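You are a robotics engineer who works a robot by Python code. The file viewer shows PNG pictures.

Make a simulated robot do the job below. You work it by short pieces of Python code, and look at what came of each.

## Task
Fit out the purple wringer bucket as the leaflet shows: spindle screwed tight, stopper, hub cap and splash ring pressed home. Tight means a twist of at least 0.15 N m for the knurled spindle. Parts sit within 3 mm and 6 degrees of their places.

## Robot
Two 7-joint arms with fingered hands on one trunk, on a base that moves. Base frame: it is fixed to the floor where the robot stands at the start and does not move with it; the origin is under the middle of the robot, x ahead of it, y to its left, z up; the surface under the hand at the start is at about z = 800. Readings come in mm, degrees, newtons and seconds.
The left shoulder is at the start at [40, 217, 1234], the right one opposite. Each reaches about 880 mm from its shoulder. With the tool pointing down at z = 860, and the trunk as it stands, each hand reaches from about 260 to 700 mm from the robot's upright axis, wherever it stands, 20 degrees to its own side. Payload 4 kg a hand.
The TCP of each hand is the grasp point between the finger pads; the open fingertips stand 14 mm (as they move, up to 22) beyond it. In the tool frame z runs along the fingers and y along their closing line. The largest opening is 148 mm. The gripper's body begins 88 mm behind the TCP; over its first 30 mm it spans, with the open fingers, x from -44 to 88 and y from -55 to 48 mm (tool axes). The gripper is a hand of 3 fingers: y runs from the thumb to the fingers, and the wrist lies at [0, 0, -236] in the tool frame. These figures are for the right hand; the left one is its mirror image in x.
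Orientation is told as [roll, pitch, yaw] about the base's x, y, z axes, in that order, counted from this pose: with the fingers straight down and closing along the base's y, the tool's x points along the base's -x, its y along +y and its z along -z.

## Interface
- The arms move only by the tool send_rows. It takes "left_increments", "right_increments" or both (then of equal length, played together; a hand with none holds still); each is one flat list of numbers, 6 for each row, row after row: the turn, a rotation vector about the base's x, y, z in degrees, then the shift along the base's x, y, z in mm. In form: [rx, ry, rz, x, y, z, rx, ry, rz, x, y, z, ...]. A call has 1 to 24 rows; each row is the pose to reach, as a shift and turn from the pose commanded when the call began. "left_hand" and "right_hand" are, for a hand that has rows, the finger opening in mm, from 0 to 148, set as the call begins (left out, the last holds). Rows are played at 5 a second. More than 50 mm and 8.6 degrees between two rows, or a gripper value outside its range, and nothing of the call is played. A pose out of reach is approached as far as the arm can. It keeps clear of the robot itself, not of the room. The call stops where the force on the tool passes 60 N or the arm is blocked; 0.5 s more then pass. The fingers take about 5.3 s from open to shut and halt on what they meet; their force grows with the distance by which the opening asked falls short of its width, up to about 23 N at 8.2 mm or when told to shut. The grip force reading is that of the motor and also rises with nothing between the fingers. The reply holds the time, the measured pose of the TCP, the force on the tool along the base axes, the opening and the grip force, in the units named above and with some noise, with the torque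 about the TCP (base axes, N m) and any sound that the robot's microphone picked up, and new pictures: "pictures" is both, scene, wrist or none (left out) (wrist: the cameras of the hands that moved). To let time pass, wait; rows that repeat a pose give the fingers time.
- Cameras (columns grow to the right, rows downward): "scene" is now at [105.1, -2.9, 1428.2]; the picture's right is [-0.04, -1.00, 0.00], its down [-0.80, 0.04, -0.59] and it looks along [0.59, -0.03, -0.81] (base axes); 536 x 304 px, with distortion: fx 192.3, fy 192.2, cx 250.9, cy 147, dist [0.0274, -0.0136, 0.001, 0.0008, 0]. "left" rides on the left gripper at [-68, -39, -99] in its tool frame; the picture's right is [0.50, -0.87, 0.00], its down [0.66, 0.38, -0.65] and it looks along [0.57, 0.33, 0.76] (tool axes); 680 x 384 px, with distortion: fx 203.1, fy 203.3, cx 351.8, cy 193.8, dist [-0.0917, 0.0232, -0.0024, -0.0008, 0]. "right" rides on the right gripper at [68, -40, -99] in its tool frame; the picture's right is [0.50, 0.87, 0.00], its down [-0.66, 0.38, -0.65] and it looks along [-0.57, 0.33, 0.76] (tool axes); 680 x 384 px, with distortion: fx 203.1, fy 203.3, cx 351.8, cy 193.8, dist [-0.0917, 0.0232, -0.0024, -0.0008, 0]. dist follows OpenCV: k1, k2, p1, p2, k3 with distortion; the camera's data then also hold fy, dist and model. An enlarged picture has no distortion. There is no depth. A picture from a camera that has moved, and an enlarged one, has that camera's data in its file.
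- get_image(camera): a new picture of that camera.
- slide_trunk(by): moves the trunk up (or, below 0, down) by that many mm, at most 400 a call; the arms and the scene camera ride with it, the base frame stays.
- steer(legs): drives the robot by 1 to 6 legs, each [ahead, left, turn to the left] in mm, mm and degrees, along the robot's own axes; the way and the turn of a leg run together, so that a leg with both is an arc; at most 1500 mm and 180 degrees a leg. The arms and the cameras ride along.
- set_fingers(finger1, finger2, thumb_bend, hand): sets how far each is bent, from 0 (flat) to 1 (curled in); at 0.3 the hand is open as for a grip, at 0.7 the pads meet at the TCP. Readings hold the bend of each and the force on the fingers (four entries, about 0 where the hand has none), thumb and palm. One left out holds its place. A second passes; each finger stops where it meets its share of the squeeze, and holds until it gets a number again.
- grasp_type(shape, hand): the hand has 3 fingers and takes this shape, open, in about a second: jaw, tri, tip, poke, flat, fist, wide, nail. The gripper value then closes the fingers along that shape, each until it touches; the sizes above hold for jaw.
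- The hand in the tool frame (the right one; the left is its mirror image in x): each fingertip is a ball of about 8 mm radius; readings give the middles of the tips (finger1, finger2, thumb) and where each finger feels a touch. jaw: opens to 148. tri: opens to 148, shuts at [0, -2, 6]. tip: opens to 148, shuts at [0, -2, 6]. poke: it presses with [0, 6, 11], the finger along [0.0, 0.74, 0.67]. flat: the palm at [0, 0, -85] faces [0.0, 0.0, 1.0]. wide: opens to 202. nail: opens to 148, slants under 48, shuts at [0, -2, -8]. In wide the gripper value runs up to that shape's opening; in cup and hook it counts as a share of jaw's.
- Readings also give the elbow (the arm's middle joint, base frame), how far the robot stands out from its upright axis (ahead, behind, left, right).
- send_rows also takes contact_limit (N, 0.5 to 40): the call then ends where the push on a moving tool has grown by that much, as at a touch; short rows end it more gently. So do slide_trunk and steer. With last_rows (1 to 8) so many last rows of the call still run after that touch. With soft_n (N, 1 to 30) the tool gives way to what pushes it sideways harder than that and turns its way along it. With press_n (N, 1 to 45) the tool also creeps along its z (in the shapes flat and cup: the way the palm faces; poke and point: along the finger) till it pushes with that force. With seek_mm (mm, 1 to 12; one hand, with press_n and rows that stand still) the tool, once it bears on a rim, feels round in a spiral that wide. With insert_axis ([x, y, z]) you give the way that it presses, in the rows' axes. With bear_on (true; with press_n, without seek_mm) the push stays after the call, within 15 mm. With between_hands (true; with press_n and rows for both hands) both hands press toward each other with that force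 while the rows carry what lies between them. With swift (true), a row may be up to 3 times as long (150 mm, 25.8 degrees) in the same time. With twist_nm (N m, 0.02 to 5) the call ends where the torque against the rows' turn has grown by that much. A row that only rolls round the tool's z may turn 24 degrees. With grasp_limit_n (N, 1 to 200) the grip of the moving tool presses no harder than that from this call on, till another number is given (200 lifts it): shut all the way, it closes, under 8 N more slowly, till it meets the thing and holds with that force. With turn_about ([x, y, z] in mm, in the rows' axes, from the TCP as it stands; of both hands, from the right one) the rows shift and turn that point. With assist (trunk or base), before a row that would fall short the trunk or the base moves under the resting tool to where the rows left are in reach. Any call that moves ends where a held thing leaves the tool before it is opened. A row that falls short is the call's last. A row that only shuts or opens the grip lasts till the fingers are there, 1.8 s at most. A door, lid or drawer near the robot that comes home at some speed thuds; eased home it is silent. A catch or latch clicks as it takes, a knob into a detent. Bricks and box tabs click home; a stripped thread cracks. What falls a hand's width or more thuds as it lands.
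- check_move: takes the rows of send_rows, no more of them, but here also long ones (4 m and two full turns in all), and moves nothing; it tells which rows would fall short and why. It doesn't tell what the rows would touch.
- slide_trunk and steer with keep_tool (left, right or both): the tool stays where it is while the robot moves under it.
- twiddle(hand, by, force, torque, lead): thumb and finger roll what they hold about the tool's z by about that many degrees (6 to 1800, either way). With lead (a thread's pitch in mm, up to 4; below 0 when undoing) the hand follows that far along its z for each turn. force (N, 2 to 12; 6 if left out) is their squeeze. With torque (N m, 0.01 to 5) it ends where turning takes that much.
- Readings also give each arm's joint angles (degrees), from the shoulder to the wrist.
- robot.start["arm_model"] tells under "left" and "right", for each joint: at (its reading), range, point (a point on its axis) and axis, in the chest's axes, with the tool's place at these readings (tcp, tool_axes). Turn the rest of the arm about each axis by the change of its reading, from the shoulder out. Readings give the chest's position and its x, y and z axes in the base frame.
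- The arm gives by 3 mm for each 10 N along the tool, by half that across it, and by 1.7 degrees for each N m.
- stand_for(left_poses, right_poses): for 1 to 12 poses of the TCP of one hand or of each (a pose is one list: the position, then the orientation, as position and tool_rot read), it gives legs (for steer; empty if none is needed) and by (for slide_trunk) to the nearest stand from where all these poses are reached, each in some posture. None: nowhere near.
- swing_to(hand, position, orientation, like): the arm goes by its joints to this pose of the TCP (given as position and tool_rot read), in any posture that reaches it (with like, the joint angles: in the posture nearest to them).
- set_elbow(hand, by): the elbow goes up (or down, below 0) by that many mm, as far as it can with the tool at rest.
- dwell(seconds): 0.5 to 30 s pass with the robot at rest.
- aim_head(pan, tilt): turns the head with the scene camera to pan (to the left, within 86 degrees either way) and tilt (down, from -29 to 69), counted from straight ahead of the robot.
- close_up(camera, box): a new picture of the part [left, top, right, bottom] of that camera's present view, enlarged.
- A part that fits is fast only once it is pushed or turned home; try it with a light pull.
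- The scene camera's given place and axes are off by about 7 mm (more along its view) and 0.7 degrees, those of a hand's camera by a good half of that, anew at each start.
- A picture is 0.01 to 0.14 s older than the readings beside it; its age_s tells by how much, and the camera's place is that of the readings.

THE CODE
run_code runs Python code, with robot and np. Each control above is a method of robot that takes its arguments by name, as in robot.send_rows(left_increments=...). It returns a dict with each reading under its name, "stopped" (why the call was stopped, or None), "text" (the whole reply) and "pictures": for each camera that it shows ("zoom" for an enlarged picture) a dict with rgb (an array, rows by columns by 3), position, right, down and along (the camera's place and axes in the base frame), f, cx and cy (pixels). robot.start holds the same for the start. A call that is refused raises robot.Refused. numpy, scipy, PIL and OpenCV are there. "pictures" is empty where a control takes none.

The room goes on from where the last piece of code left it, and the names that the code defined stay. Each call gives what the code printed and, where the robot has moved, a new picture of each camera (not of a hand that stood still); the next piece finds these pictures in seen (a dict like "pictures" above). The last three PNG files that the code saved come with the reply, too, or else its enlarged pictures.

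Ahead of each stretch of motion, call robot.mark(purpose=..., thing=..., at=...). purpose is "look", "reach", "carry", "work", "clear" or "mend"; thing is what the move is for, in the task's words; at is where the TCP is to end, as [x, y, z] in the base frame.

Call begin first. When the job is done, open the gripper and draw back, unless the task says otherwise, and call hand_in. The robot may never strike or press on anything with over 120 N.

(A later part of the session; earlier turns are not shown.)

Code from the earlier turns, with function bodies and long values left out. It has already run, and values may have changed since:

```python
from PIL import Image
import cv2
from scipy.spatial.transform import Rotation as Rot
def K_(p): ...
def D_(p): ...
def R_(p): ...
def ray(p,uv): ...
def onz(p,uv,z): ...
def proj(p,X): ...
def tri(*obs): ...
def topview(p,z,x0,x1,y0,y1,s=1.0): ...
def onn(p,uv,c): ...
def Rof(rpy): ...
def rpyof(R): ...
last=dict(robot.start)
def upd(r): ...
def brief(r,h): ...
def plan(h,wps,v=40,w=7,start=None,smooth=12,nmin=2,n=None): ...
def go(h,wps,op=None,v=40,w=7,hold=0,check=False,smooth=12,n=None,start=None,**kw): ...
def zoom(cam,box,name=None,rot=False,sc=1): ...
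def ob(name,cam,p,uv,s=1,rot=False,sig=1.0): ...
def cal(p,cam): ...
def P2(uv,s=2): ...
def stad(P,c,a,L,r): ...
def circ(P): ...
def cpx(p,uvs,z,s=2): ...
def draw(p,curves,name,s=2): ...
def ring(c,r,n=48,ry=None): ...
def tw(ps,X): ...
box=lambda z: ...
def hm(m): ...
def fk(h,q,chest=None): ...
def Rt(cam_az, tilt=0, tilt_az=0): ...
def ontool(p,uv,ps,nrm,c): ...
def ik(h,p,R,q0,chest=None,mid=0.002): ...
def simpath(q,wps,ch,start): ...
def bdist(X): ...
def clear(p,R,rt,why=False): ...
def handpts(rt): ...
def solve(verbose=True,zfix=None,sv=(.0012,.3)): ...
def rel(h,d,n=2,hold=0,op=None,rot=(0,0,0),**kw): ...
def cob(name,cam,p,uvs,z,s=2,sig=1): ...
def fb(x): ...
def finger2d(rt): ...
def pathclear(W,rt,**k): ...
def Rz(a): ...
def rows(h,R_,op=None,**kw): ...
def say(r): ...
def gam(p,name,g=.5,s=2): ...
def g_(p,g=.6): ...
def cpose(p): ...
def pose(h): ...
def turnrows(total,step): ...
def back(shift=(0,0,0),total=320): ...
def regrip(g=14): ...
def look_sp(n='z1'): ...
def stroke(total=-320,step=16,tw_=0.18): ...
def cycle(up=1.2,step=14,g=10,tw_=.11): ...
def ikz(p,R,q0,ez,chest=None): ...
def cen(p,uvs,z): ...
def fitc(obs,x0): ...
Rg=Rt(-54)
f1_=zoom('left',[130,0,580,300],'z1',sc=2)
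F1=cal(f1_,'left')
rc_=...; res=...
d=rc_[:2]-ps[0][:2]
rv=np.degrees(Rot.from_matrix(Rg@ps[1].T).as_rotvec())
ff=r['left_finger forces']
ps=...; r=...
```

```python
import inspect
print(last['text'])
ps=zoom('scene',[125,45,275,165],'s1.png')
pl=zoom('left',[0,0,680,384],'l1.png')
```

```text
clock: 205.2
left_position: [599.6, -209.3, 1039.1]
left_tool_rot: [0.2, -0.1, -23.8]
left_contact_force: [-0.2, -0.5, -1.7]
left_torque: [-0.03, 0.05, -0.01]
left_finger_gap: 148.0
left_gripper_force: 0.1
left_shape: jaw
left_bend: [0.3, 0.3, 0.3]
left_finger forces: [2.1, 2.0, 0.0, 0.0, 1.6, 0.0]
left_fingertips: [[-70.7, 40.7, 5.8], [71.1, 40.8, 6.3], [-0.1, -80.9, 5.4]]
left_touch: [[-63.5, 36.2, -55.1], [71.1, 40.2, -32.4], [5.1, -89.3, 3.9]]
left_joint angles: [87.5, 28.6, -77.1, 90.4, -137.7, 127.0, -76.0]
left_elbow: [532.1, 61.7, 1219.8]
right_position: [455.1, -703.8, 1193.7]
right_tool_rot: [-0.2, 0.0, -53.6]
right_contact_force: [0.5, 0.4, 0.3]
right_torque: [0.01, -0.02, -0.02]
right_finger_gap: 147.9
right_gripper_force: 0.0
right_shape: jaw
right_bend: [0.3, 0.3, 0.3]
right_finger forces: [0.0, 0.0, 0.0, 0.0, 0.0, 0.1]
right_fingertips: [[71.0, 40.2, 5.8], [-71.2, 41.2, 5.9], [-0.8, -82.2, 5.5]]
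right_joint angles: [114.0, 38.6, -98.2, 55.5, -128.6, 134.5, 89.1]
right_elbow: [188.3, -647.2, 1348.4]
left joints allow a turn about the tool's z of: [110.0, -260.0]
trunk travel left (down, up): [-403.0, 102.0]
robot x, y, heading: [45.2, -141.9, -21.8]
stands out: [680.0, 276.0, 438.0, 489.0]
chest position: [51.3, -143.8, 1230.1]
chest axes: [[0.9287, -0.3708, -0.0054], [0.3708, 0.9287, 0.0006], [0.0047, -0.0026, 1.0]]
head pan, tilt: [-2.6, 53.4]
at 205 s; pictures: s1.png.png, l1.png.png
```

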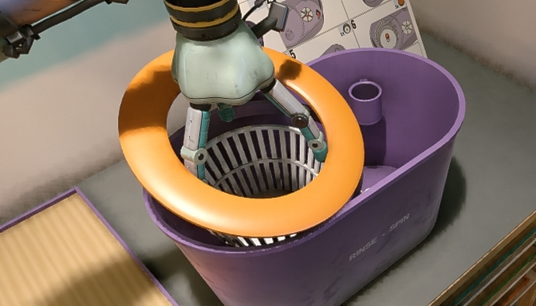

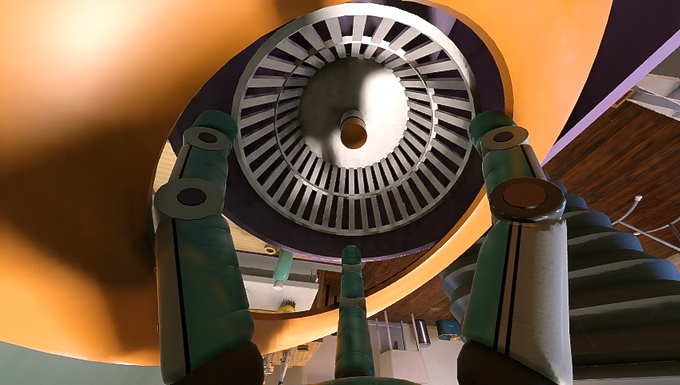

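```python
p,R=pose('left');print(p,rpyof(R))
T=np.array(last['left_touch'])@R.T+p;print(T.round(1))
n=np.cross(T[1]-T[0],T[2]-T[0]);n/=np.linalg.norm(n);n*=np.sign(n[2])
A=np.array([2*(T[1]-T[0]),2*(T[2]-T[0]),n]);b=np.array([T[1]@T[1]-T[0]@T[0],T[2]@T[2]-T[0]@T[0],n@T[0]])
c=np.linalg.solve(A,b);print(c,n,np.linalg.norm(T-c,axis=1),np.degrees(np.arccos(n[2])),np.degrees(np.arctan2(n[1],n[0])))
def ring3(c,n,r,k=72):
    n=np.array(n)/np.linalg.norm(n);a=np.cross(n,[0,1,0]);a/=np.linalg.norm(a);b=np.cross(n,a);t=np.linspace(0,2*np.pi,k+1)
    return np.array(c)+r*(np.outer(np.cos(t),a)+np.outer(np.sin(t),b))
ps=cal(zoom('scene',[145,50,245,135]),'scene')
pl=cal(robot.get_image(camera='left')['pictures']['left'],'left')
cur=[ring3(c,n,84),ring3(c,n,127),ring([597.3,-210,1015],125),ring([597.3,-210,1015],118)]
draw(ps,cur,'a');draw(pl,cur[:1],'b')
zoom('scene',[145,50,245,135],'c',sc=2)
```

```text
[ 600.47 -208.52 1037.22] [  0.14  -0.15 -23.88]
[[ 673.  -201.2 1092.6]
 [ 551.6 -143.  1069.5]
 [ 559.7 -288.1 1033.1]]
[ 594.4  -216.45 1063.42] [-0.29 -0.25  0.92] [85.21 85.21 85.21] 22.6365850138234 -139.84271527885372
at 205 s; pictures: a.png, b.png, c.png
```

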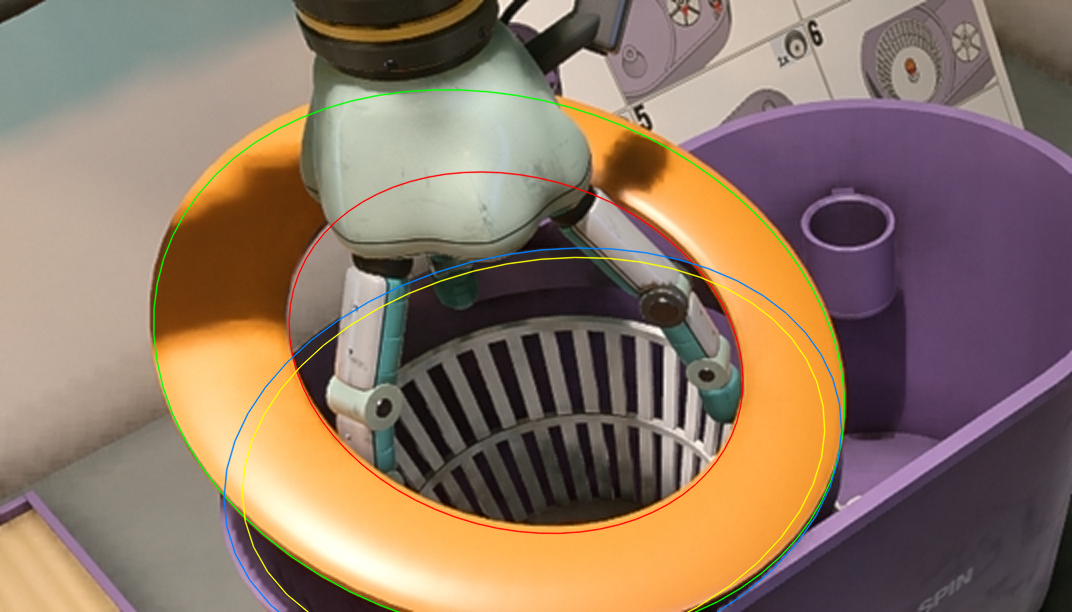

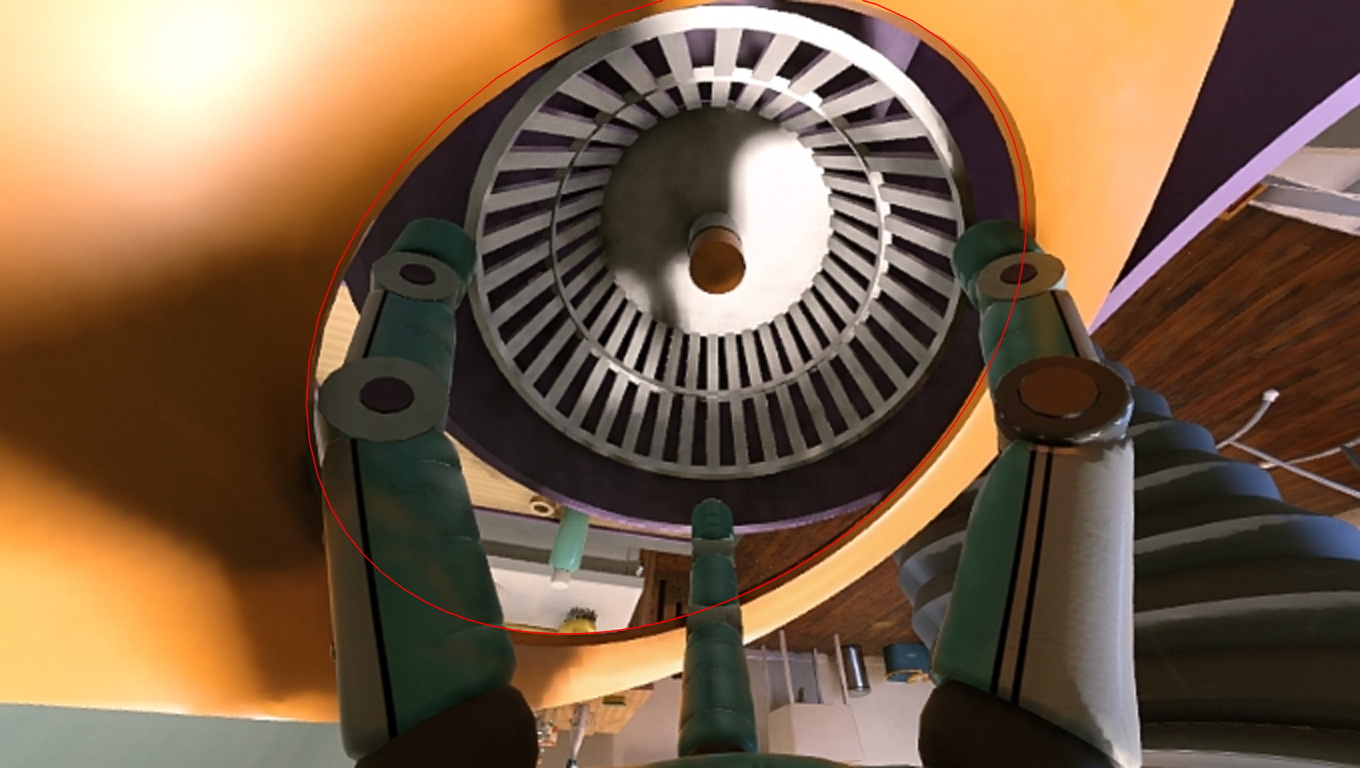

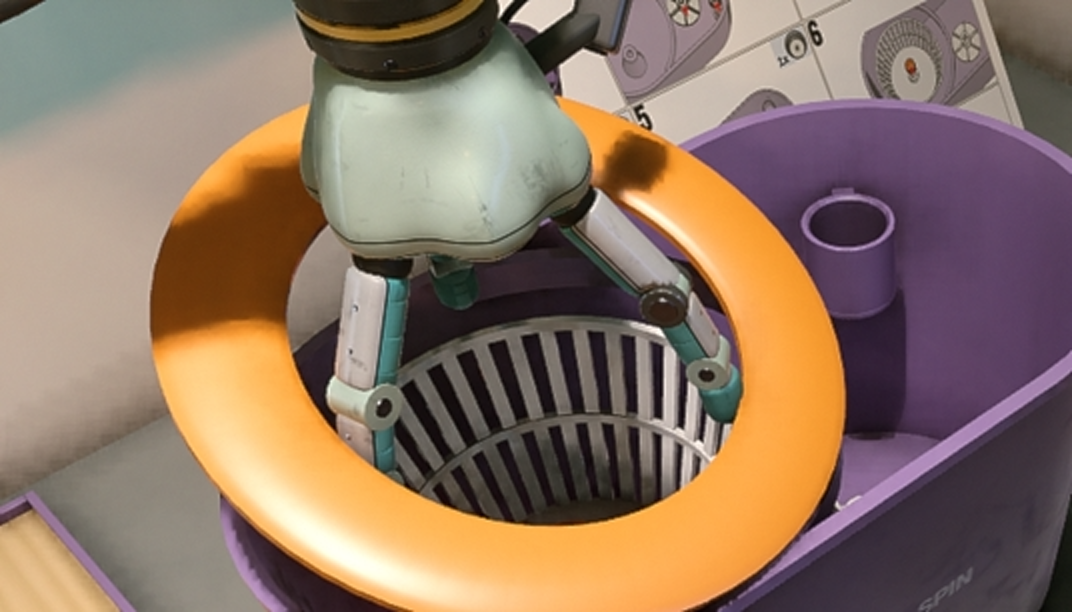

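```python
def ringfit():
    p,R=pose('left');t=last['left_touch']
    print('pose',p.round(1),rpyof(R).round(1),'touch',t)
    try:
        T=np.array(t,float)@R.T+p;print(T.round(1))
        n=np.cross(T[1]-T[0],T[2]-T[0]);n/=np.linalg.norm(n);n*=np.sign(n[2])
        A=np.array([2*(T[1]-T[0]),2*(T[2]-T[0]),n]);b=np.array([T[1]@T[1]-T[0]@T[0],T[2]@T[2]-T[0]@T[0],n@T[0]])
        c=np.linalg.solve(A,b);print('c',c,'r',np.linalg.norm(T[0]-c),'tilt',np.degrees(np.arccos(n[2])),np.degrees(np.arctan2(n[1],n[0])))
        return c,n
    except Exception as e: print('no fit')
robot.mark(purpose='mend',thing='splash ring',at=[597.3,-210,1024])
d=np.array([597.3,-210,1024])-p
r=rows('left',[np.r_[0,0,0,d[:2]*min(1,(i+1)/5),d[2]*min(1,(i+1)/10)] for i in range(10)],op=144,contact_limit=7)
ringfit()
_=zoom('scene',[135,60,260,150],'c',sc=2)
```

```text
t 206.0 stopped: stopped in row 3 (left hand): the held thing left the tool; the commanded pose is now the measured one {'position': [596.9, -210.1, 1036.9], 'tool_rot': [0.2, -0.1, -23.9], 'contact_force': [0.0, 0.5, 0.2], 'torque': [-0.02, 0.05, -0.01], 'finger_gap': 141.2, 'gripper_force': 0.0, 'finger forces': [0.0, 0.1, 0.0, 0.1, 0.0, 0.1], 'fingertips': [[-63.8, 37.2, 8.0], [62.9, 36.7, 8.7], [-0.3, -76.4, 7.5]], 'joint angles': [87.3, 28.5, -77.1, 90.6, -137.8, 126.9, -75.6]}
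  | left_elbow: [530.0, 59.6, 1222.3]
  | left joints allow a turn about the tool's z of: [110.0, -260.0]
  | stopped in row 3 (left hand): the held thing left the tool; the commanded pose is now the measured one
pose [ 598.9 -210.2 1037.6] [  0.1  -0.1 -23.8] touch [[-63.5, 36.2, -55.1], [71.1, 40.2, -32.4], [5.1, -89.3, 3.9]]
[[ 671.4 -202.8 1092.9]
 [ 550.  -144.7 1069.9]
 [ 558.1 -289.8 1033.5]]
c [ 592.81 -218.13 1063.83] r 85.20934944571968 tilt 22.60270639718615 -139.78398607852642
at 206 s; pictures: scene, left, c.png
```

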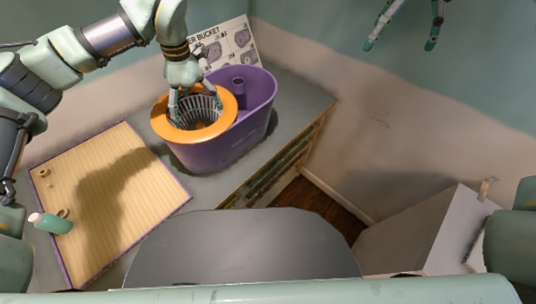

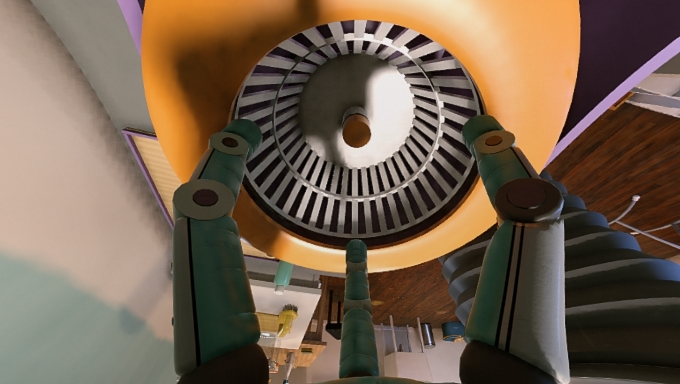

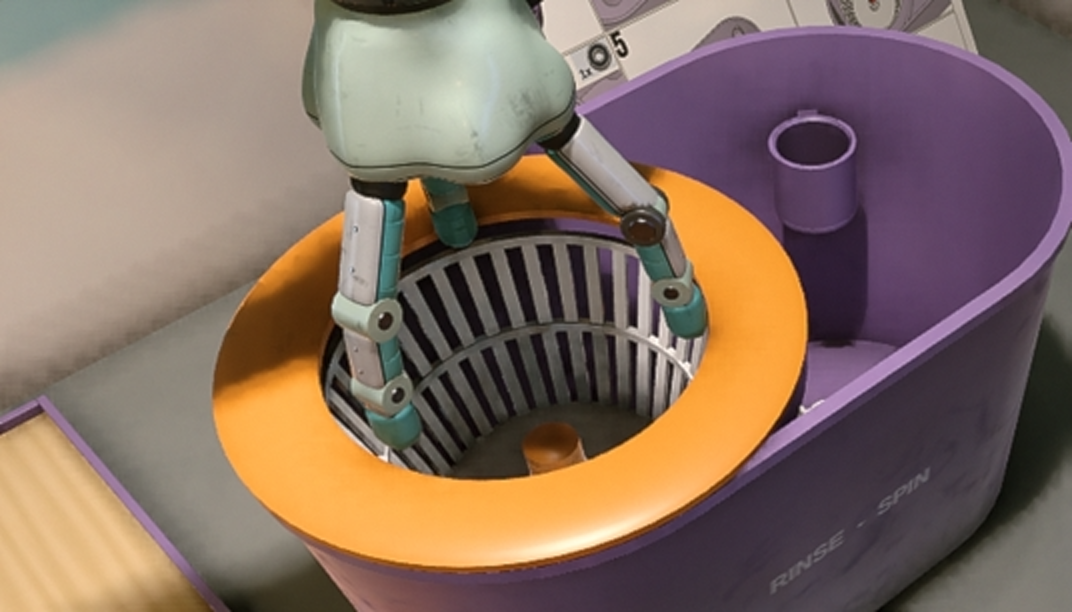

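```python
ps=cal(zoom('scene',[155,78,240,132]),'scene')
pl=cal(zoom('left',[130,0,590,290]),'left')
C=np.array([597.3,-210])
cur=[ring([*C,1019],84),ring([*C,1019],127),ring([*C,1015],125),ring([*C,1002],84)]
draw(ps,cur,'a');draw(pl,cur,'b')
Image.fromarray(cv2.resize(ps['rgb'],None,fx=2,fy=2,interpolation=cv2.INTER_CUBIC)).save('c.png')
print(ps['rgb'].shape,pl['rgb'].shape)
```

```text
(306, 536, 3) (385, 680, 3)
at 206 s; pictures: a.png, b.png, c.png
```

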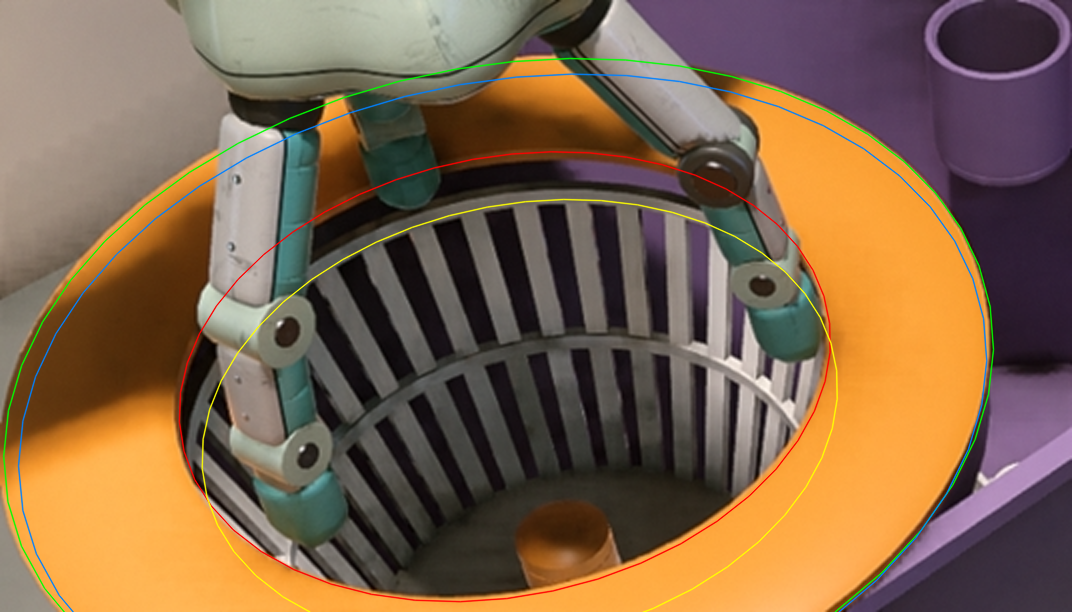

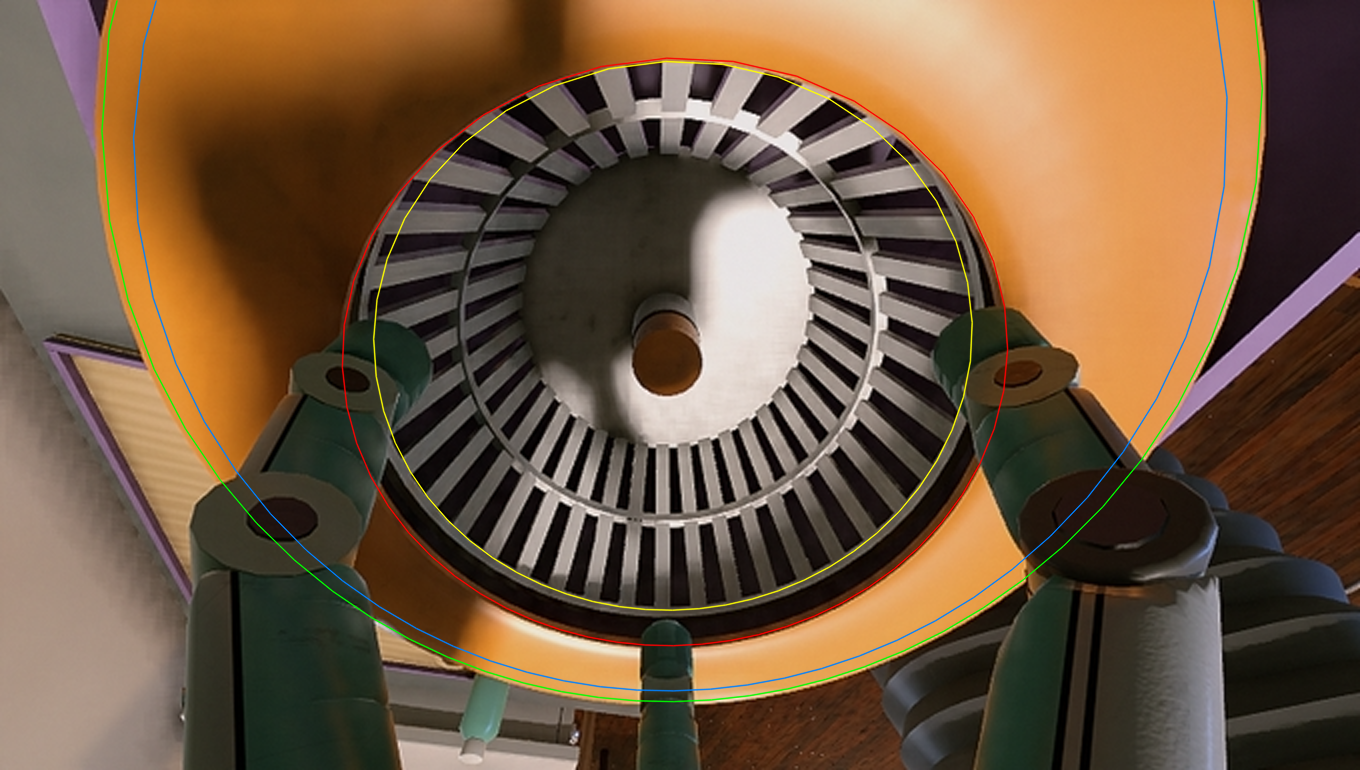

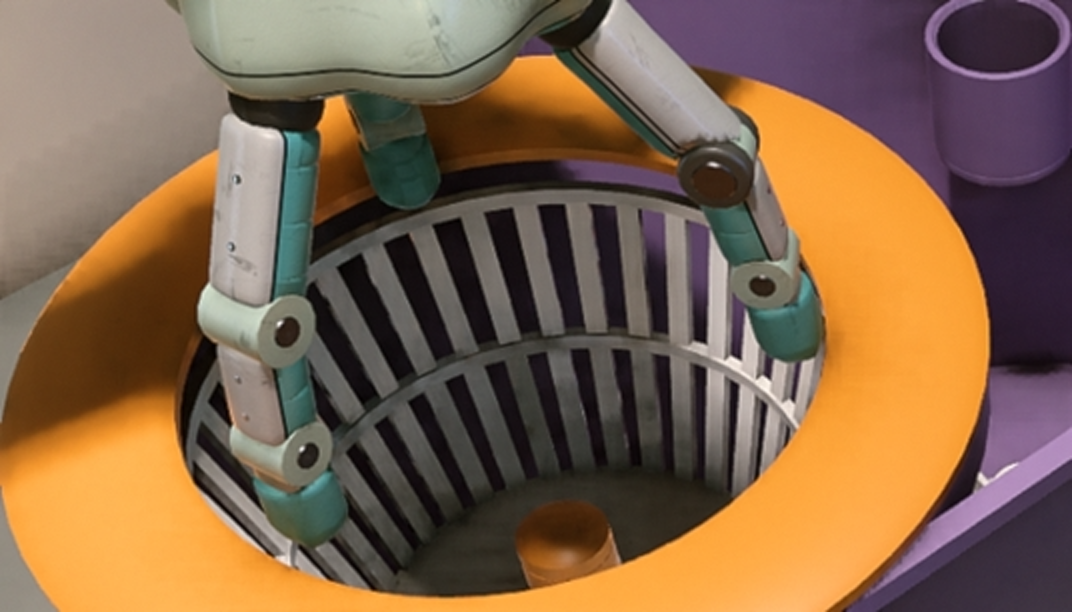

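```python
robot.mark(purpose='work',thing='splash ring',at=[597.3,-210,1015])
r=upd(robot.grasp_type(shape='wide',hand='left'));brief(r,'left');say(r)
p,R=pose('left');print(p)
tips=np.array(r['left_fingertips'])@R.T+p;print(tips.round(1))
dz=1020+8-tips[:,2].min();print(dz)
d=np.array([597.3-p[0],-209.5-p[1],dz+1.5])
r=rows('left',[np.r_[0,0,0,d*f] for f in (.3,.6,.85,1)],contact_limit=5)
print(pose('left')[0])
```

```text
t 206.9 stopped: None {'position': [597.4, -210.0, 1036.6], 'tool_rot': [0.2, -0.1, -23.9], 'contact_force': [0.0, 0.0, -0.3], 'torque': [-0.02, 0.0, -0.01], 'finger_gap': 202.0, 'gripper_force': 0.1, 'finger forces': [0.0, 0.0, 0.0, 0.0, 0.1, 0.0], 'fingertips': [[-94.4, 55.0, -11.0], [95.5, 54.7, -11.1], [-0.4, -108.2, -13.3]], 'joint angles': [87.3, 28.5, -77.1, 90.5, -137.8, 126.9, -75.7]}
  | left_elbow: [530.0, 59.6, 1222.3]
[ 597.94 -211.02 1038.03]
[[ 706.5 -199.  1049.3]
 [ 532.8 -122.3 1049. ]
 [ 554.4 -310.1 1051.1]]
-21.029609697392516
t 208.8 stopped: None {'position': [596.4, -208.3, 1017.8], 'tool_rot': [0.2, -0.1, -23.9], 'contact_force': [-0.7, 0.6, 0.9], 'torque': [0.04, 0.01, 0.05], 'finger_gap': 201.7, 'gripper_force': 0.0, 'finger forces': [0.3, 0.2, 0.1, 0.1, 0.0, 0.0], 'fingertips': [[-95.8, 54.4, -11.9], [96.2, 55.0, -11.7], [0.5, -108.7, -13.2]], 'joint angles': [85.3, 28.8, -77.3, 91.2, -138.4, 125.1, -74.5]}
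  | left_elbow: [527.6, 63.4, 1210.6]
  | left joints allow a turn about the tool's z of: [110.0, -260.0]
[ 597.08 -209.49 1018.8 ]
at 209 s; pictures: scene, left
```

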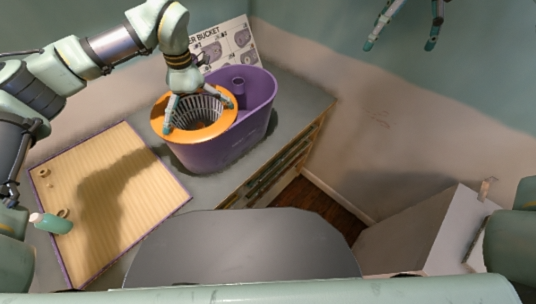

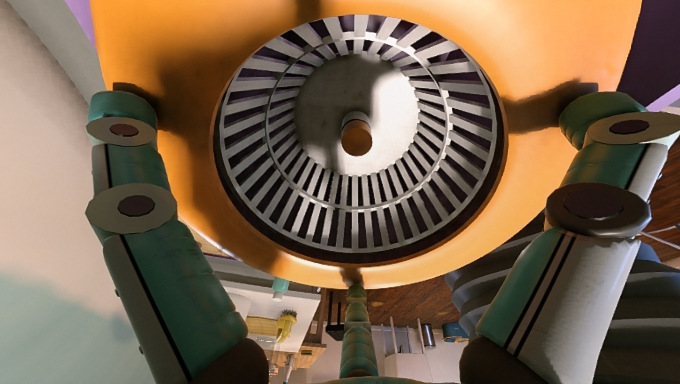

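```python
pre=cal(zoom('scene',[155,100,240,150]),'scene')
r=rows('left',[[0,0,0,0,0,0]]*7,press_n=18)
print(pose('left')[0])
post=cal(zoom('scene',[155,100,240,150]),'scene')
cur=[ring([*C,1019],84),ring([*C,1019],127)]
draw(pre,cur,'a');draw(post,cur,'b')
```

```text
t 210.9 stopped: None {'position': [597.3, -208.9, 1014.7], 'tool_rot': [0.5, -0.2, -23.9], 'contact_force': [-0.4, 2.4, 17.9], 'torque': [0.18, 0.1, -0.04], 'finger_gap': 201.9, 'gripper_force': 0.1, 'finger forces': [5.3, 7.0, 0.1, 0.0, 5.0, 0.1], 'fingertips': [[-95.8, 54.4, -11.9], [95.9, 55.4, -12.9], [-0.6, -108.4, -14.3]], 'joint angles': [84.9, 28.6, -77.6, 90.6, -138.4, 124.5, -74.5]}
  | left_mean force: [-1.32, 0.67, 13.56]
  | left_touch: [[-95.2, 55.2, -6.2], [96.3, 54.8, -7.0], [0.4, -108.9, -7.9]]
  | left_elbow: [530.0, 61.3, 1206.8]
  | left joints allow a turn about the tool's z of: [110.0, -260.0]
  | heard: snap
[ 598.27 -208.42 1014.92]
at 211 s; pictures: scene, left, a.png, b.png
```

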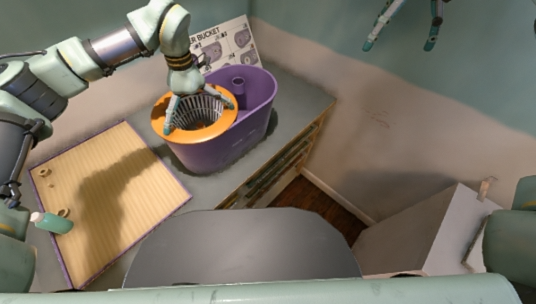

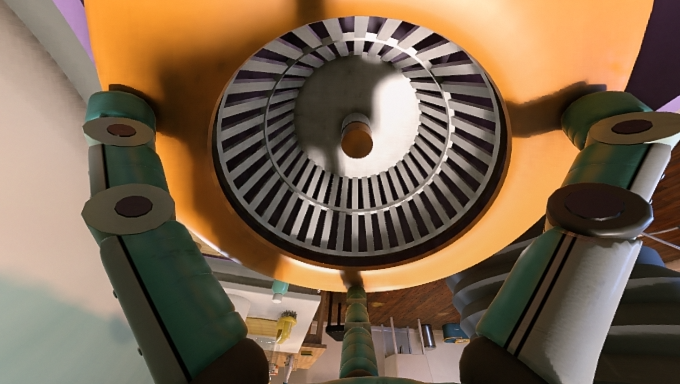

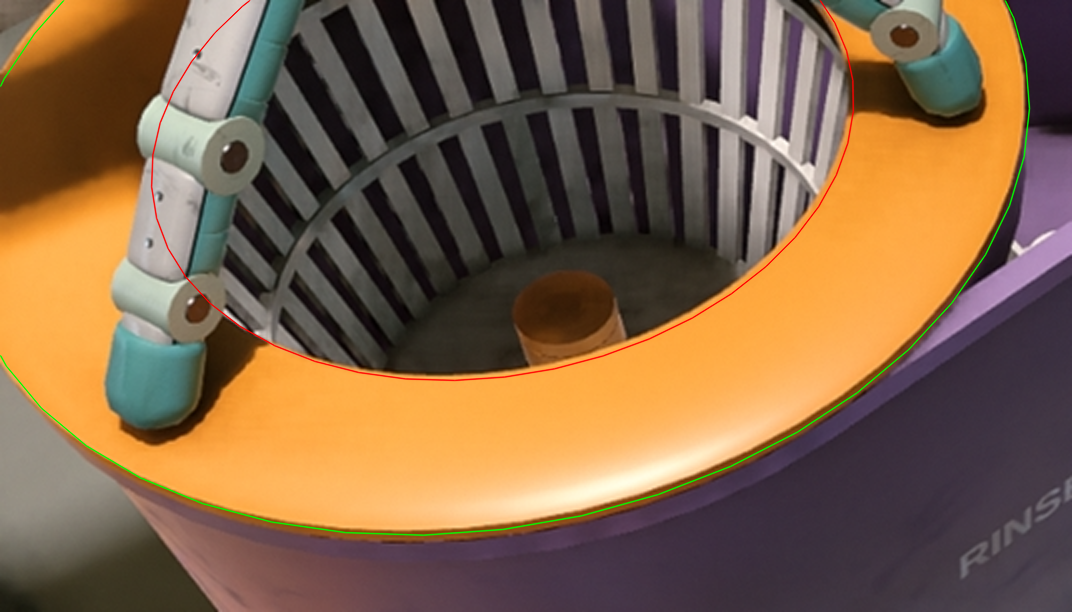

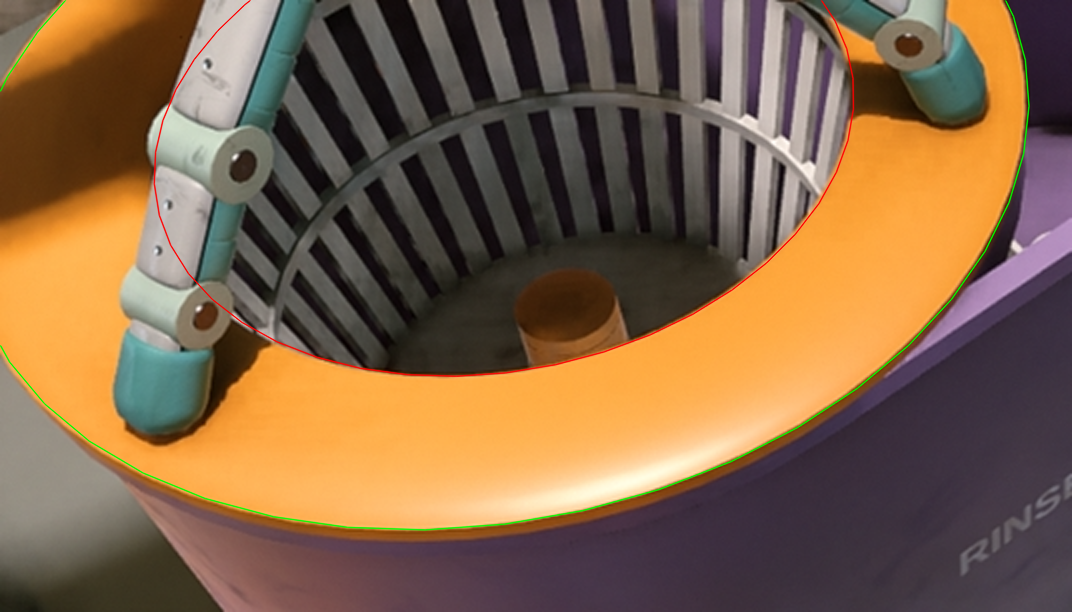

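```python
robot.mark(purpose='reach',thing='splash ring',at=[597.3,-210,1023])
p,R=pose('left');print(p)
r=rows('left',[[0,0,0,0,0,z] for z in (9,17,22,25,26,27,27.5,28,28,28,28,28)],op=128)
p,R=pose('left');print(p);print((np.array(r['left_fingertips'])@R.T+p).round(1))
```

```text
[ 598.27 -208.42 1014.92]
t 213.7 stopped: None {'position': [596.5, -210.7, 1034.5], 'tool_rot': [0.1, -0.2, -23.9], 'contact_force': [0.4, -0.4, -0.3], 'torque': [0.03, -0.03, 0.02], 'finger_gap': 125.7, 'gripper_force': 0.1, 'finger forces': [0.0, 0.1, 0.1, 0.0, 0.2, 0.1], 'fingertips': [[-61.7, 35.6, 6.0], [62.3, 36.8, 5.6], [0.3, -71.2, 6.6]], 'joint angles': [87.5, 28.7, -77.9, 90.7, -137.0, 125.8, -75.0]}
  | left_mean force: [0.0, -0.02, 0.23]
  | left_elbow: [529.8, 62.5, 1224.6]
  | left joints allow a turn about the tool's z of: [110.0, -260.0]
[ 599.04 -209.59 1034.95]
[[ 669.9 -202.  1029.2]
 [ 557.  -150.7 1029.3]
 [ 570.  -274.6 1028.1]]
at 214 s; pictures: scene, left
```

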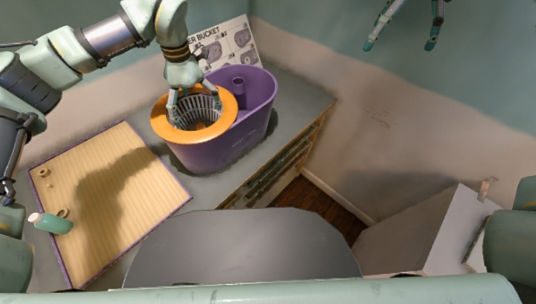

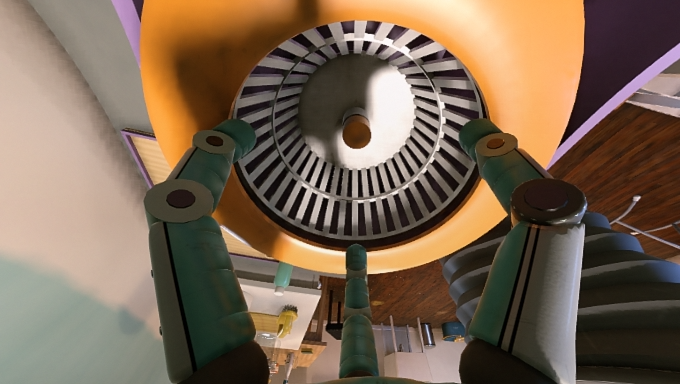

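```python
d=np.array([597.5,-210,1021.5])-p
r=rows('left',[np.r_[0,0,0,d*f] for f in (.4,.8,1)])
r=rows('left',[[0]*6]*2,op=143)
p0,R=pose('left');print(p0)
pre=cal(zoom('scene',[155,100,240,150]),'scene')
ff=np.array(r['left_finger forces'])[[0,1,4]]
if ff.min()>2:
    robot.mark(purpose='work',thing='splash ring',at=[597.5,-210,1024])
    r=rows('left',[[0,0,0,0,0,z] for z in (1.3,2.6,3.8,3.8,3.8)])
    print(pose('left')[0])
    post=cal(zoom('scene',[155,100,240,150]),'scene')
    draw(pre,cur,'a');draw(post,cur,'b')
```

```text
t 214.7 stopped: None {'position': [595.5, -209.9, 1021.0], 'tool_rot': [0.1, -0.2, -23.9], 'contact_force': [-0.2, 0.3, 0.0], 'torque': [0.03, 0.04, 0.04], 'finger_gap': 126.2, 'gripper_force': 0.0, 'finger forces': [0.0, 0.0, 0.1, 0.0, 0.1, 0.1], 'fingertips': [[-61.7, 35.6, 6.0], [62.3, 36.8, 5.6], [-0.1, -72.3, 6.2]], 'joint angles': [85.9, 28.8, -78.0, 91.3, -137.4, 124.5, -73.9]}
  | left_elbow: [528.6, 61.5, 1209.0]
  | left joints allow a turn about the tool's z of: [110.0, -260.0]
t 216.2 stopped: None {'position': [595.7, -210.0, 1021.4], 'tool_rot': [0.1, -0.3, -23.9], 'contact_force': [2.1, 1.2, 1.9], 'torque': [-0.09, 0.0, -0.01], 'finger_gap': 140.6, 'gripper_force': 0.1, 'finger forces': [3.9, 5.4, 0.1, 0.0, 5.4, 0.0], 'fingertips': [[-65.6, 38.3, 7.0], [66.4, 37.8, 6.7], [-0.1, -77.1, 5.8]], 'joint angles': [85.9, 28.8, -77.9, 91.3, -137.4, 124.5, -74.0]}
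  | left_mean force: [0.37, -0.11, 1.03]
  | left_touch: [[-71.3, 46.4, 5.6], [72.3, 41.8, 5.0], [5.1, -84.8, 5.2]]
  | left_elbow: [528.6, 61.5, 1209.0]
  | left joints allow a turn about the tool's z of: [110.0, -260.0]
[ 596.75 -210.18 1021.65]
t 217.9 stopped: None {'position': [595.1, -210.2, 1021.7], 'tool_rot': [-0.1, -0.4, -23.8], 'contact_force': [0.9, -1.9, -9.9], 'torque': [-0.28, -0.16, -0.02], 'finger_gap': 142.0, 'gripper_force': 0.1, 'finger forces': [7.3, 10.5, 0.0, 0.0, 5.4, 0.0], 'fingertips': [[-66.2, 39.4, 6.3], [66.2, 39.6, 7.3], [-0.4, -76.3, 6.8]], 'joint angles': [85.9, 29.1, -77.6, 92.0, -137.4, 124.4, -73.5]}
  | left_mean force: [0.89, -1.02, -9.16]
  | left_touch: [[-70.3, 46.8, 6.2], [72.4, 43.7, 6.4], [5.1, -83.7, 4.5]]
  | left_elbow: [527.4, 63.3, 1212.0]
  | left joints allow a turn about the tool's z of: [110.0, -260.0]
[ 595.65 -210.49 1021.82]
at 218 s; pictures: scene, left, a.png, b.png
```

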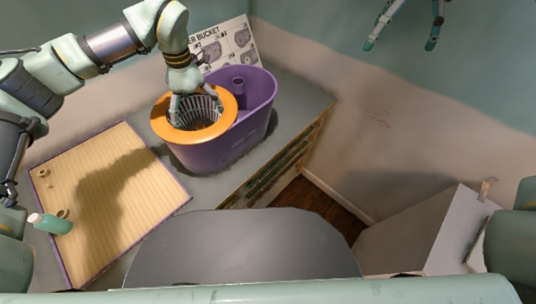

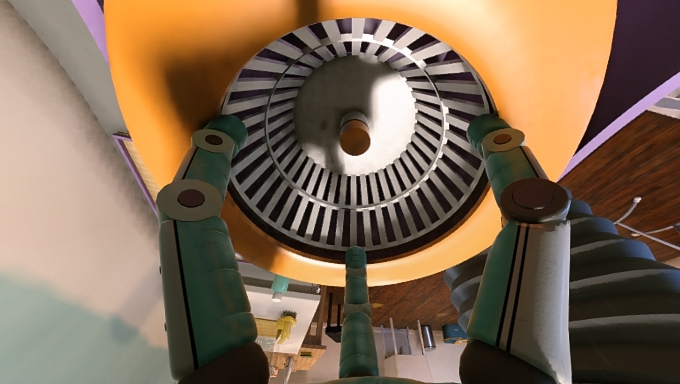

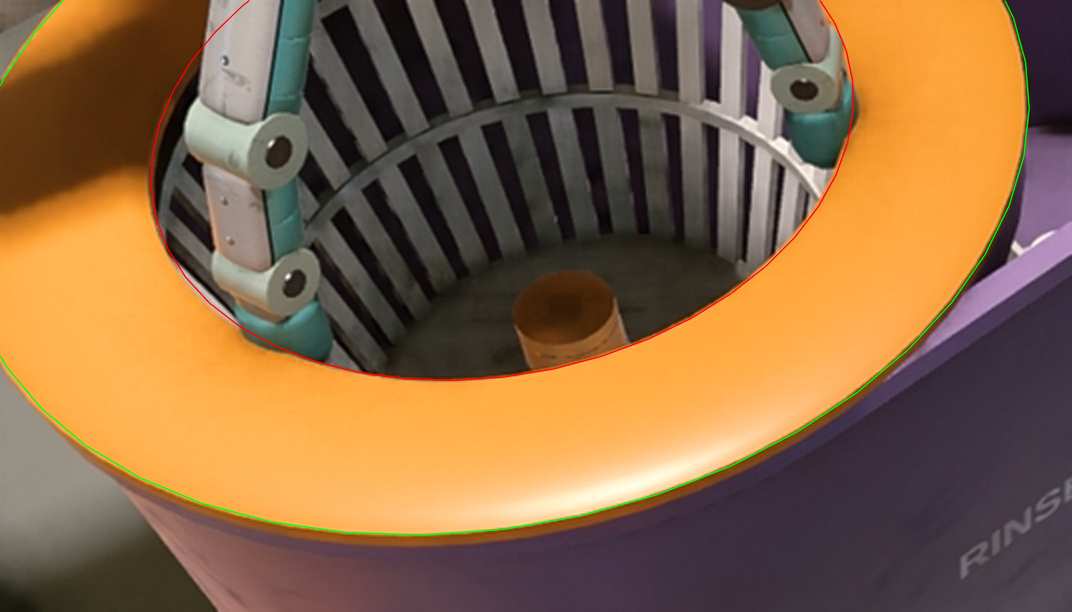

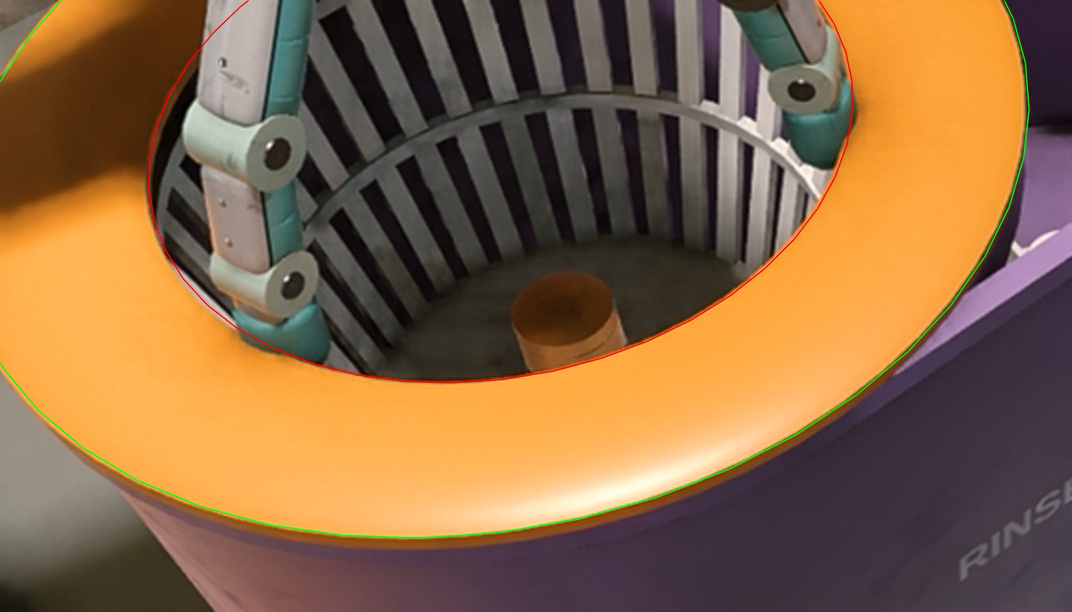

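```python
ps0=cal(robot.get_image(camera='scene')['pictures']['scene'],'scene')
B=np.array([495,256.6])
uv=proj(ps0,[[*B,807],[*B,916]]);print(uv)
m=uv.mean(0)
pb=cal(zoom('scene',[m[0]-44,m[1]-25,m[0]+44,m[1]+25]),'scene')
draw(pb,[ring([*B,807],18),ring([*B,895],18),ring([*B,916],11)],'a')
Rb=Rt(-54)
W=[([597,-210,1066],None),([545,20,1066],None),([*B,1010],Rb),([*B,962],None)]
go('left',W,check=True,smooth=25)
print(plan('left',W,smooth=25)[:,3:]+pose('left')[0])
print(robot.stand_for(left_poses=[[733.6,-400.5,1150,0,0,-51],[733.6,-400.5,1034,0,0,-51]])['text'])
```

```text
[[ 65.65 228.68]
 [ 32.83 218.1 ]]
every row is in reach
left fingertips at the last pose, as now bent (base frame): [[571.0, 267.0, 958.0], [450.0, 320.0, 958.0], [464.0, 188.0, 958.0]]
[[ 595.71 -208.21 1039.41]
 [ 592.63 -191.28 1061.77]
 [ 584.96 -156.74 1065.87]
 [ 576.28 -118.37 1066.  ]
 [ 567.58  -79.88 1066.  ]
 [ 558.88  -41.38 1065.99]
 [ 550.22   -2.94 1065.47]
 [ 541.85   35.17 1061.49]
 [ 533.83   72.87 1053.46]
 [ 525.88  110.49 1044.58]
 [ 517.93  148.11 1035.68]
 [ 509.98  185.72 1026.77]
 [ 502.21  222.46 1017.15]
 [ 496.59  249.1   999.32]
 [ 495.19  255.7   975.09]
 [ 495.    256.6   962.  ]]
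legs: [[150.0, -150.0, 0.0], [0.0, 0.0, -15.0]]
by: 0.0
at 218 s; pictures: scene, a.png
```

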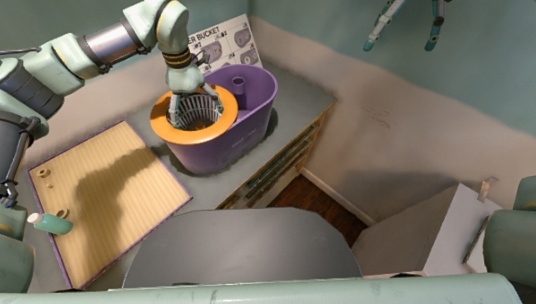

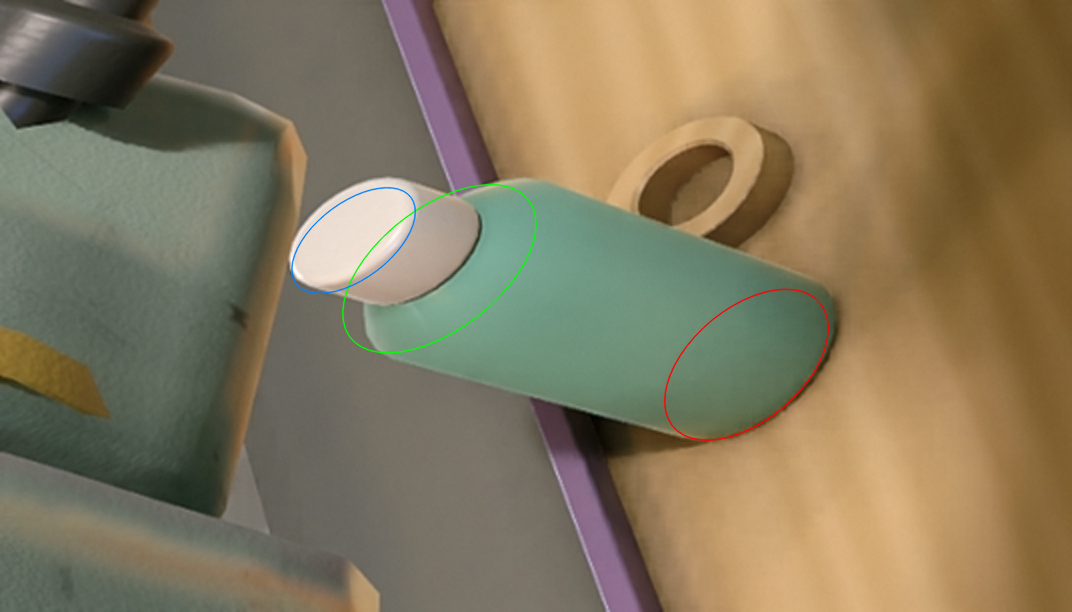

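```python
print('wall foot',onz(ps0,(303,177),0),onz(ps0,(368,224),0), 'box',onz(ps0,(352,247),0))
robot.mark(purpose='clear',thing='splash ring',at=[597,-210,1060])
r=rows('left',[[0,0,0,0,0,-2],[0,0,0,0,0,-3]],op=124)
if max(r['left_finger forces'])<1:
    robot.mark(purpose='reach',thing='bottle',at=[495,256.6,916])
    W=[([597,-210,1072],None),([545,20,1066],None),([*B,1010],Rb),([*B,958],None)]
    r=go('left',W,op=52,smooth=22);say(r)
    print(pose('left')[0])
    pb=cal(zoom('left',[270,120,445,235]),'left')
    draw(pb,[ring([*B,807],18),ring([*B,893],18),ring([*B,916],11)],'a')
```

```text
wall foot [ 622.55 -872.45    0.  ] [  131.23 -1085.93     0.  ] box [  62.75 -883.96    0.  ]
t 219.2 stopped: None {'position': [593.4, -210.0, 1022.4], 'tool_rot': [0.2, 0.0, -23.9], 'contact_force': [-0.6, -0.3, 0.6], 'torque': [-0.03, 0.0, -0.02], 'finger_gap': 120.4, 'gripper_force': 0.0, 'finger forces': [0.0, 0.0, 0.1, 0.1, 0.0, 0.1], 'fingertips': [[-56.5, 33.2, 6.9], [56.7, 33.4, 6.9], [-0.7, -68.4, 6.8]], 'joint angles': [86.2, 28.8, -78.0, 91.5, -137.3, 124.6, -73.8]}
  | left_elbow: [530.7, 64.0, 1215.7]
  | left joints allow a turn about the tool's z of: [110.0, -260.0]
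  | heard: pop
t 224.0 stopped: None {'position': [495.0, 256.3, 953.1], 'tool_rot': [0.0, 0.0, -23.9], 'contact_force': [-0.2, -0.3, 0.4], 'torque': [0.02, 0.01, 0.06], 'finger_gap': 52.5, 'gripper_force': 0.1, 'finger forces': [0.0, 0.0, 0.0, 0.0, 0.1, 0.0], 'fingertips': [[-29.2, 17.2, 7.0], [28.8, 16.4, 6.1], [0.3, -34.0, 6.8]], 'joint angles': [78.0, 102.2, -88.0, 117.9, -121.4, 95.8, -105.2]}
  | left_elbow: [254.3, 401.9, 1240.4]
  | left joints allow a turn about the tool's z of: [70.0, -280.0]
[495.17 255.37 952.37]
at 224 s; pictures: scene, left, a.png
```

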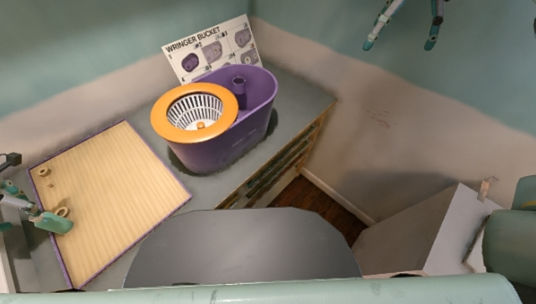

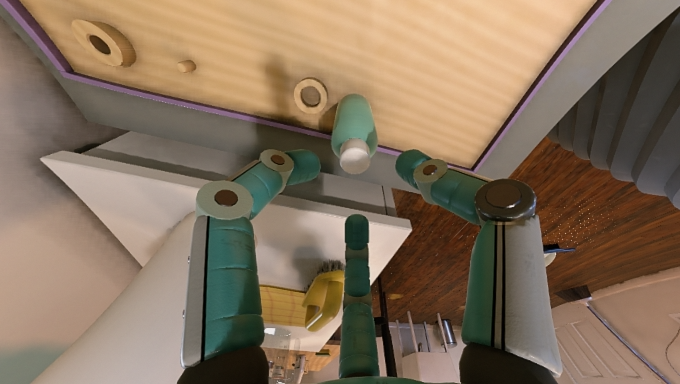

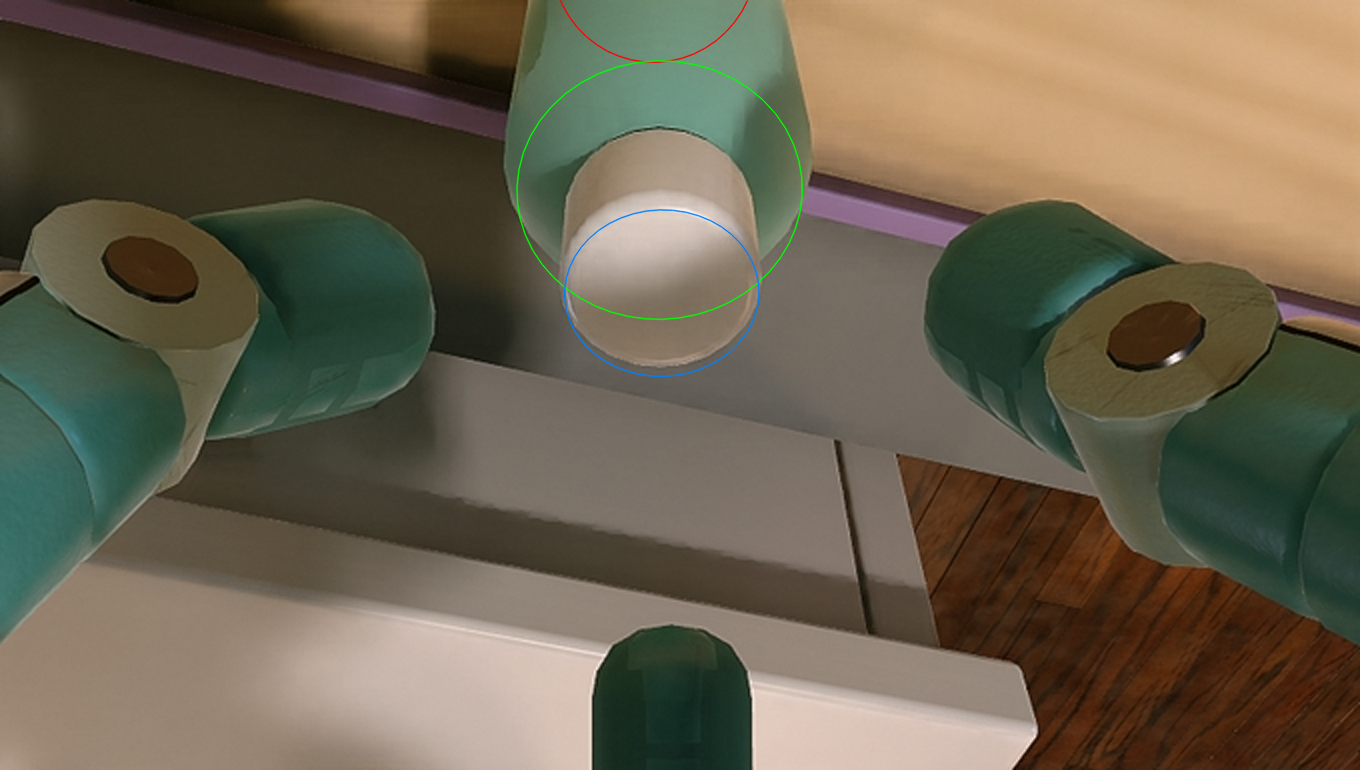

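```python
pr=cal(zoom('scene',[142,76,250,148]),'scene')
draw(pr,cur,'a')
_=zoom('scene',[155,10,275,88],'b',sc=2.5)
_=zoom('scene',[140,55,290,180],'c',sc=2.5)
```

```text
at 224 s; pictures: a.png, b.png, c.png
```

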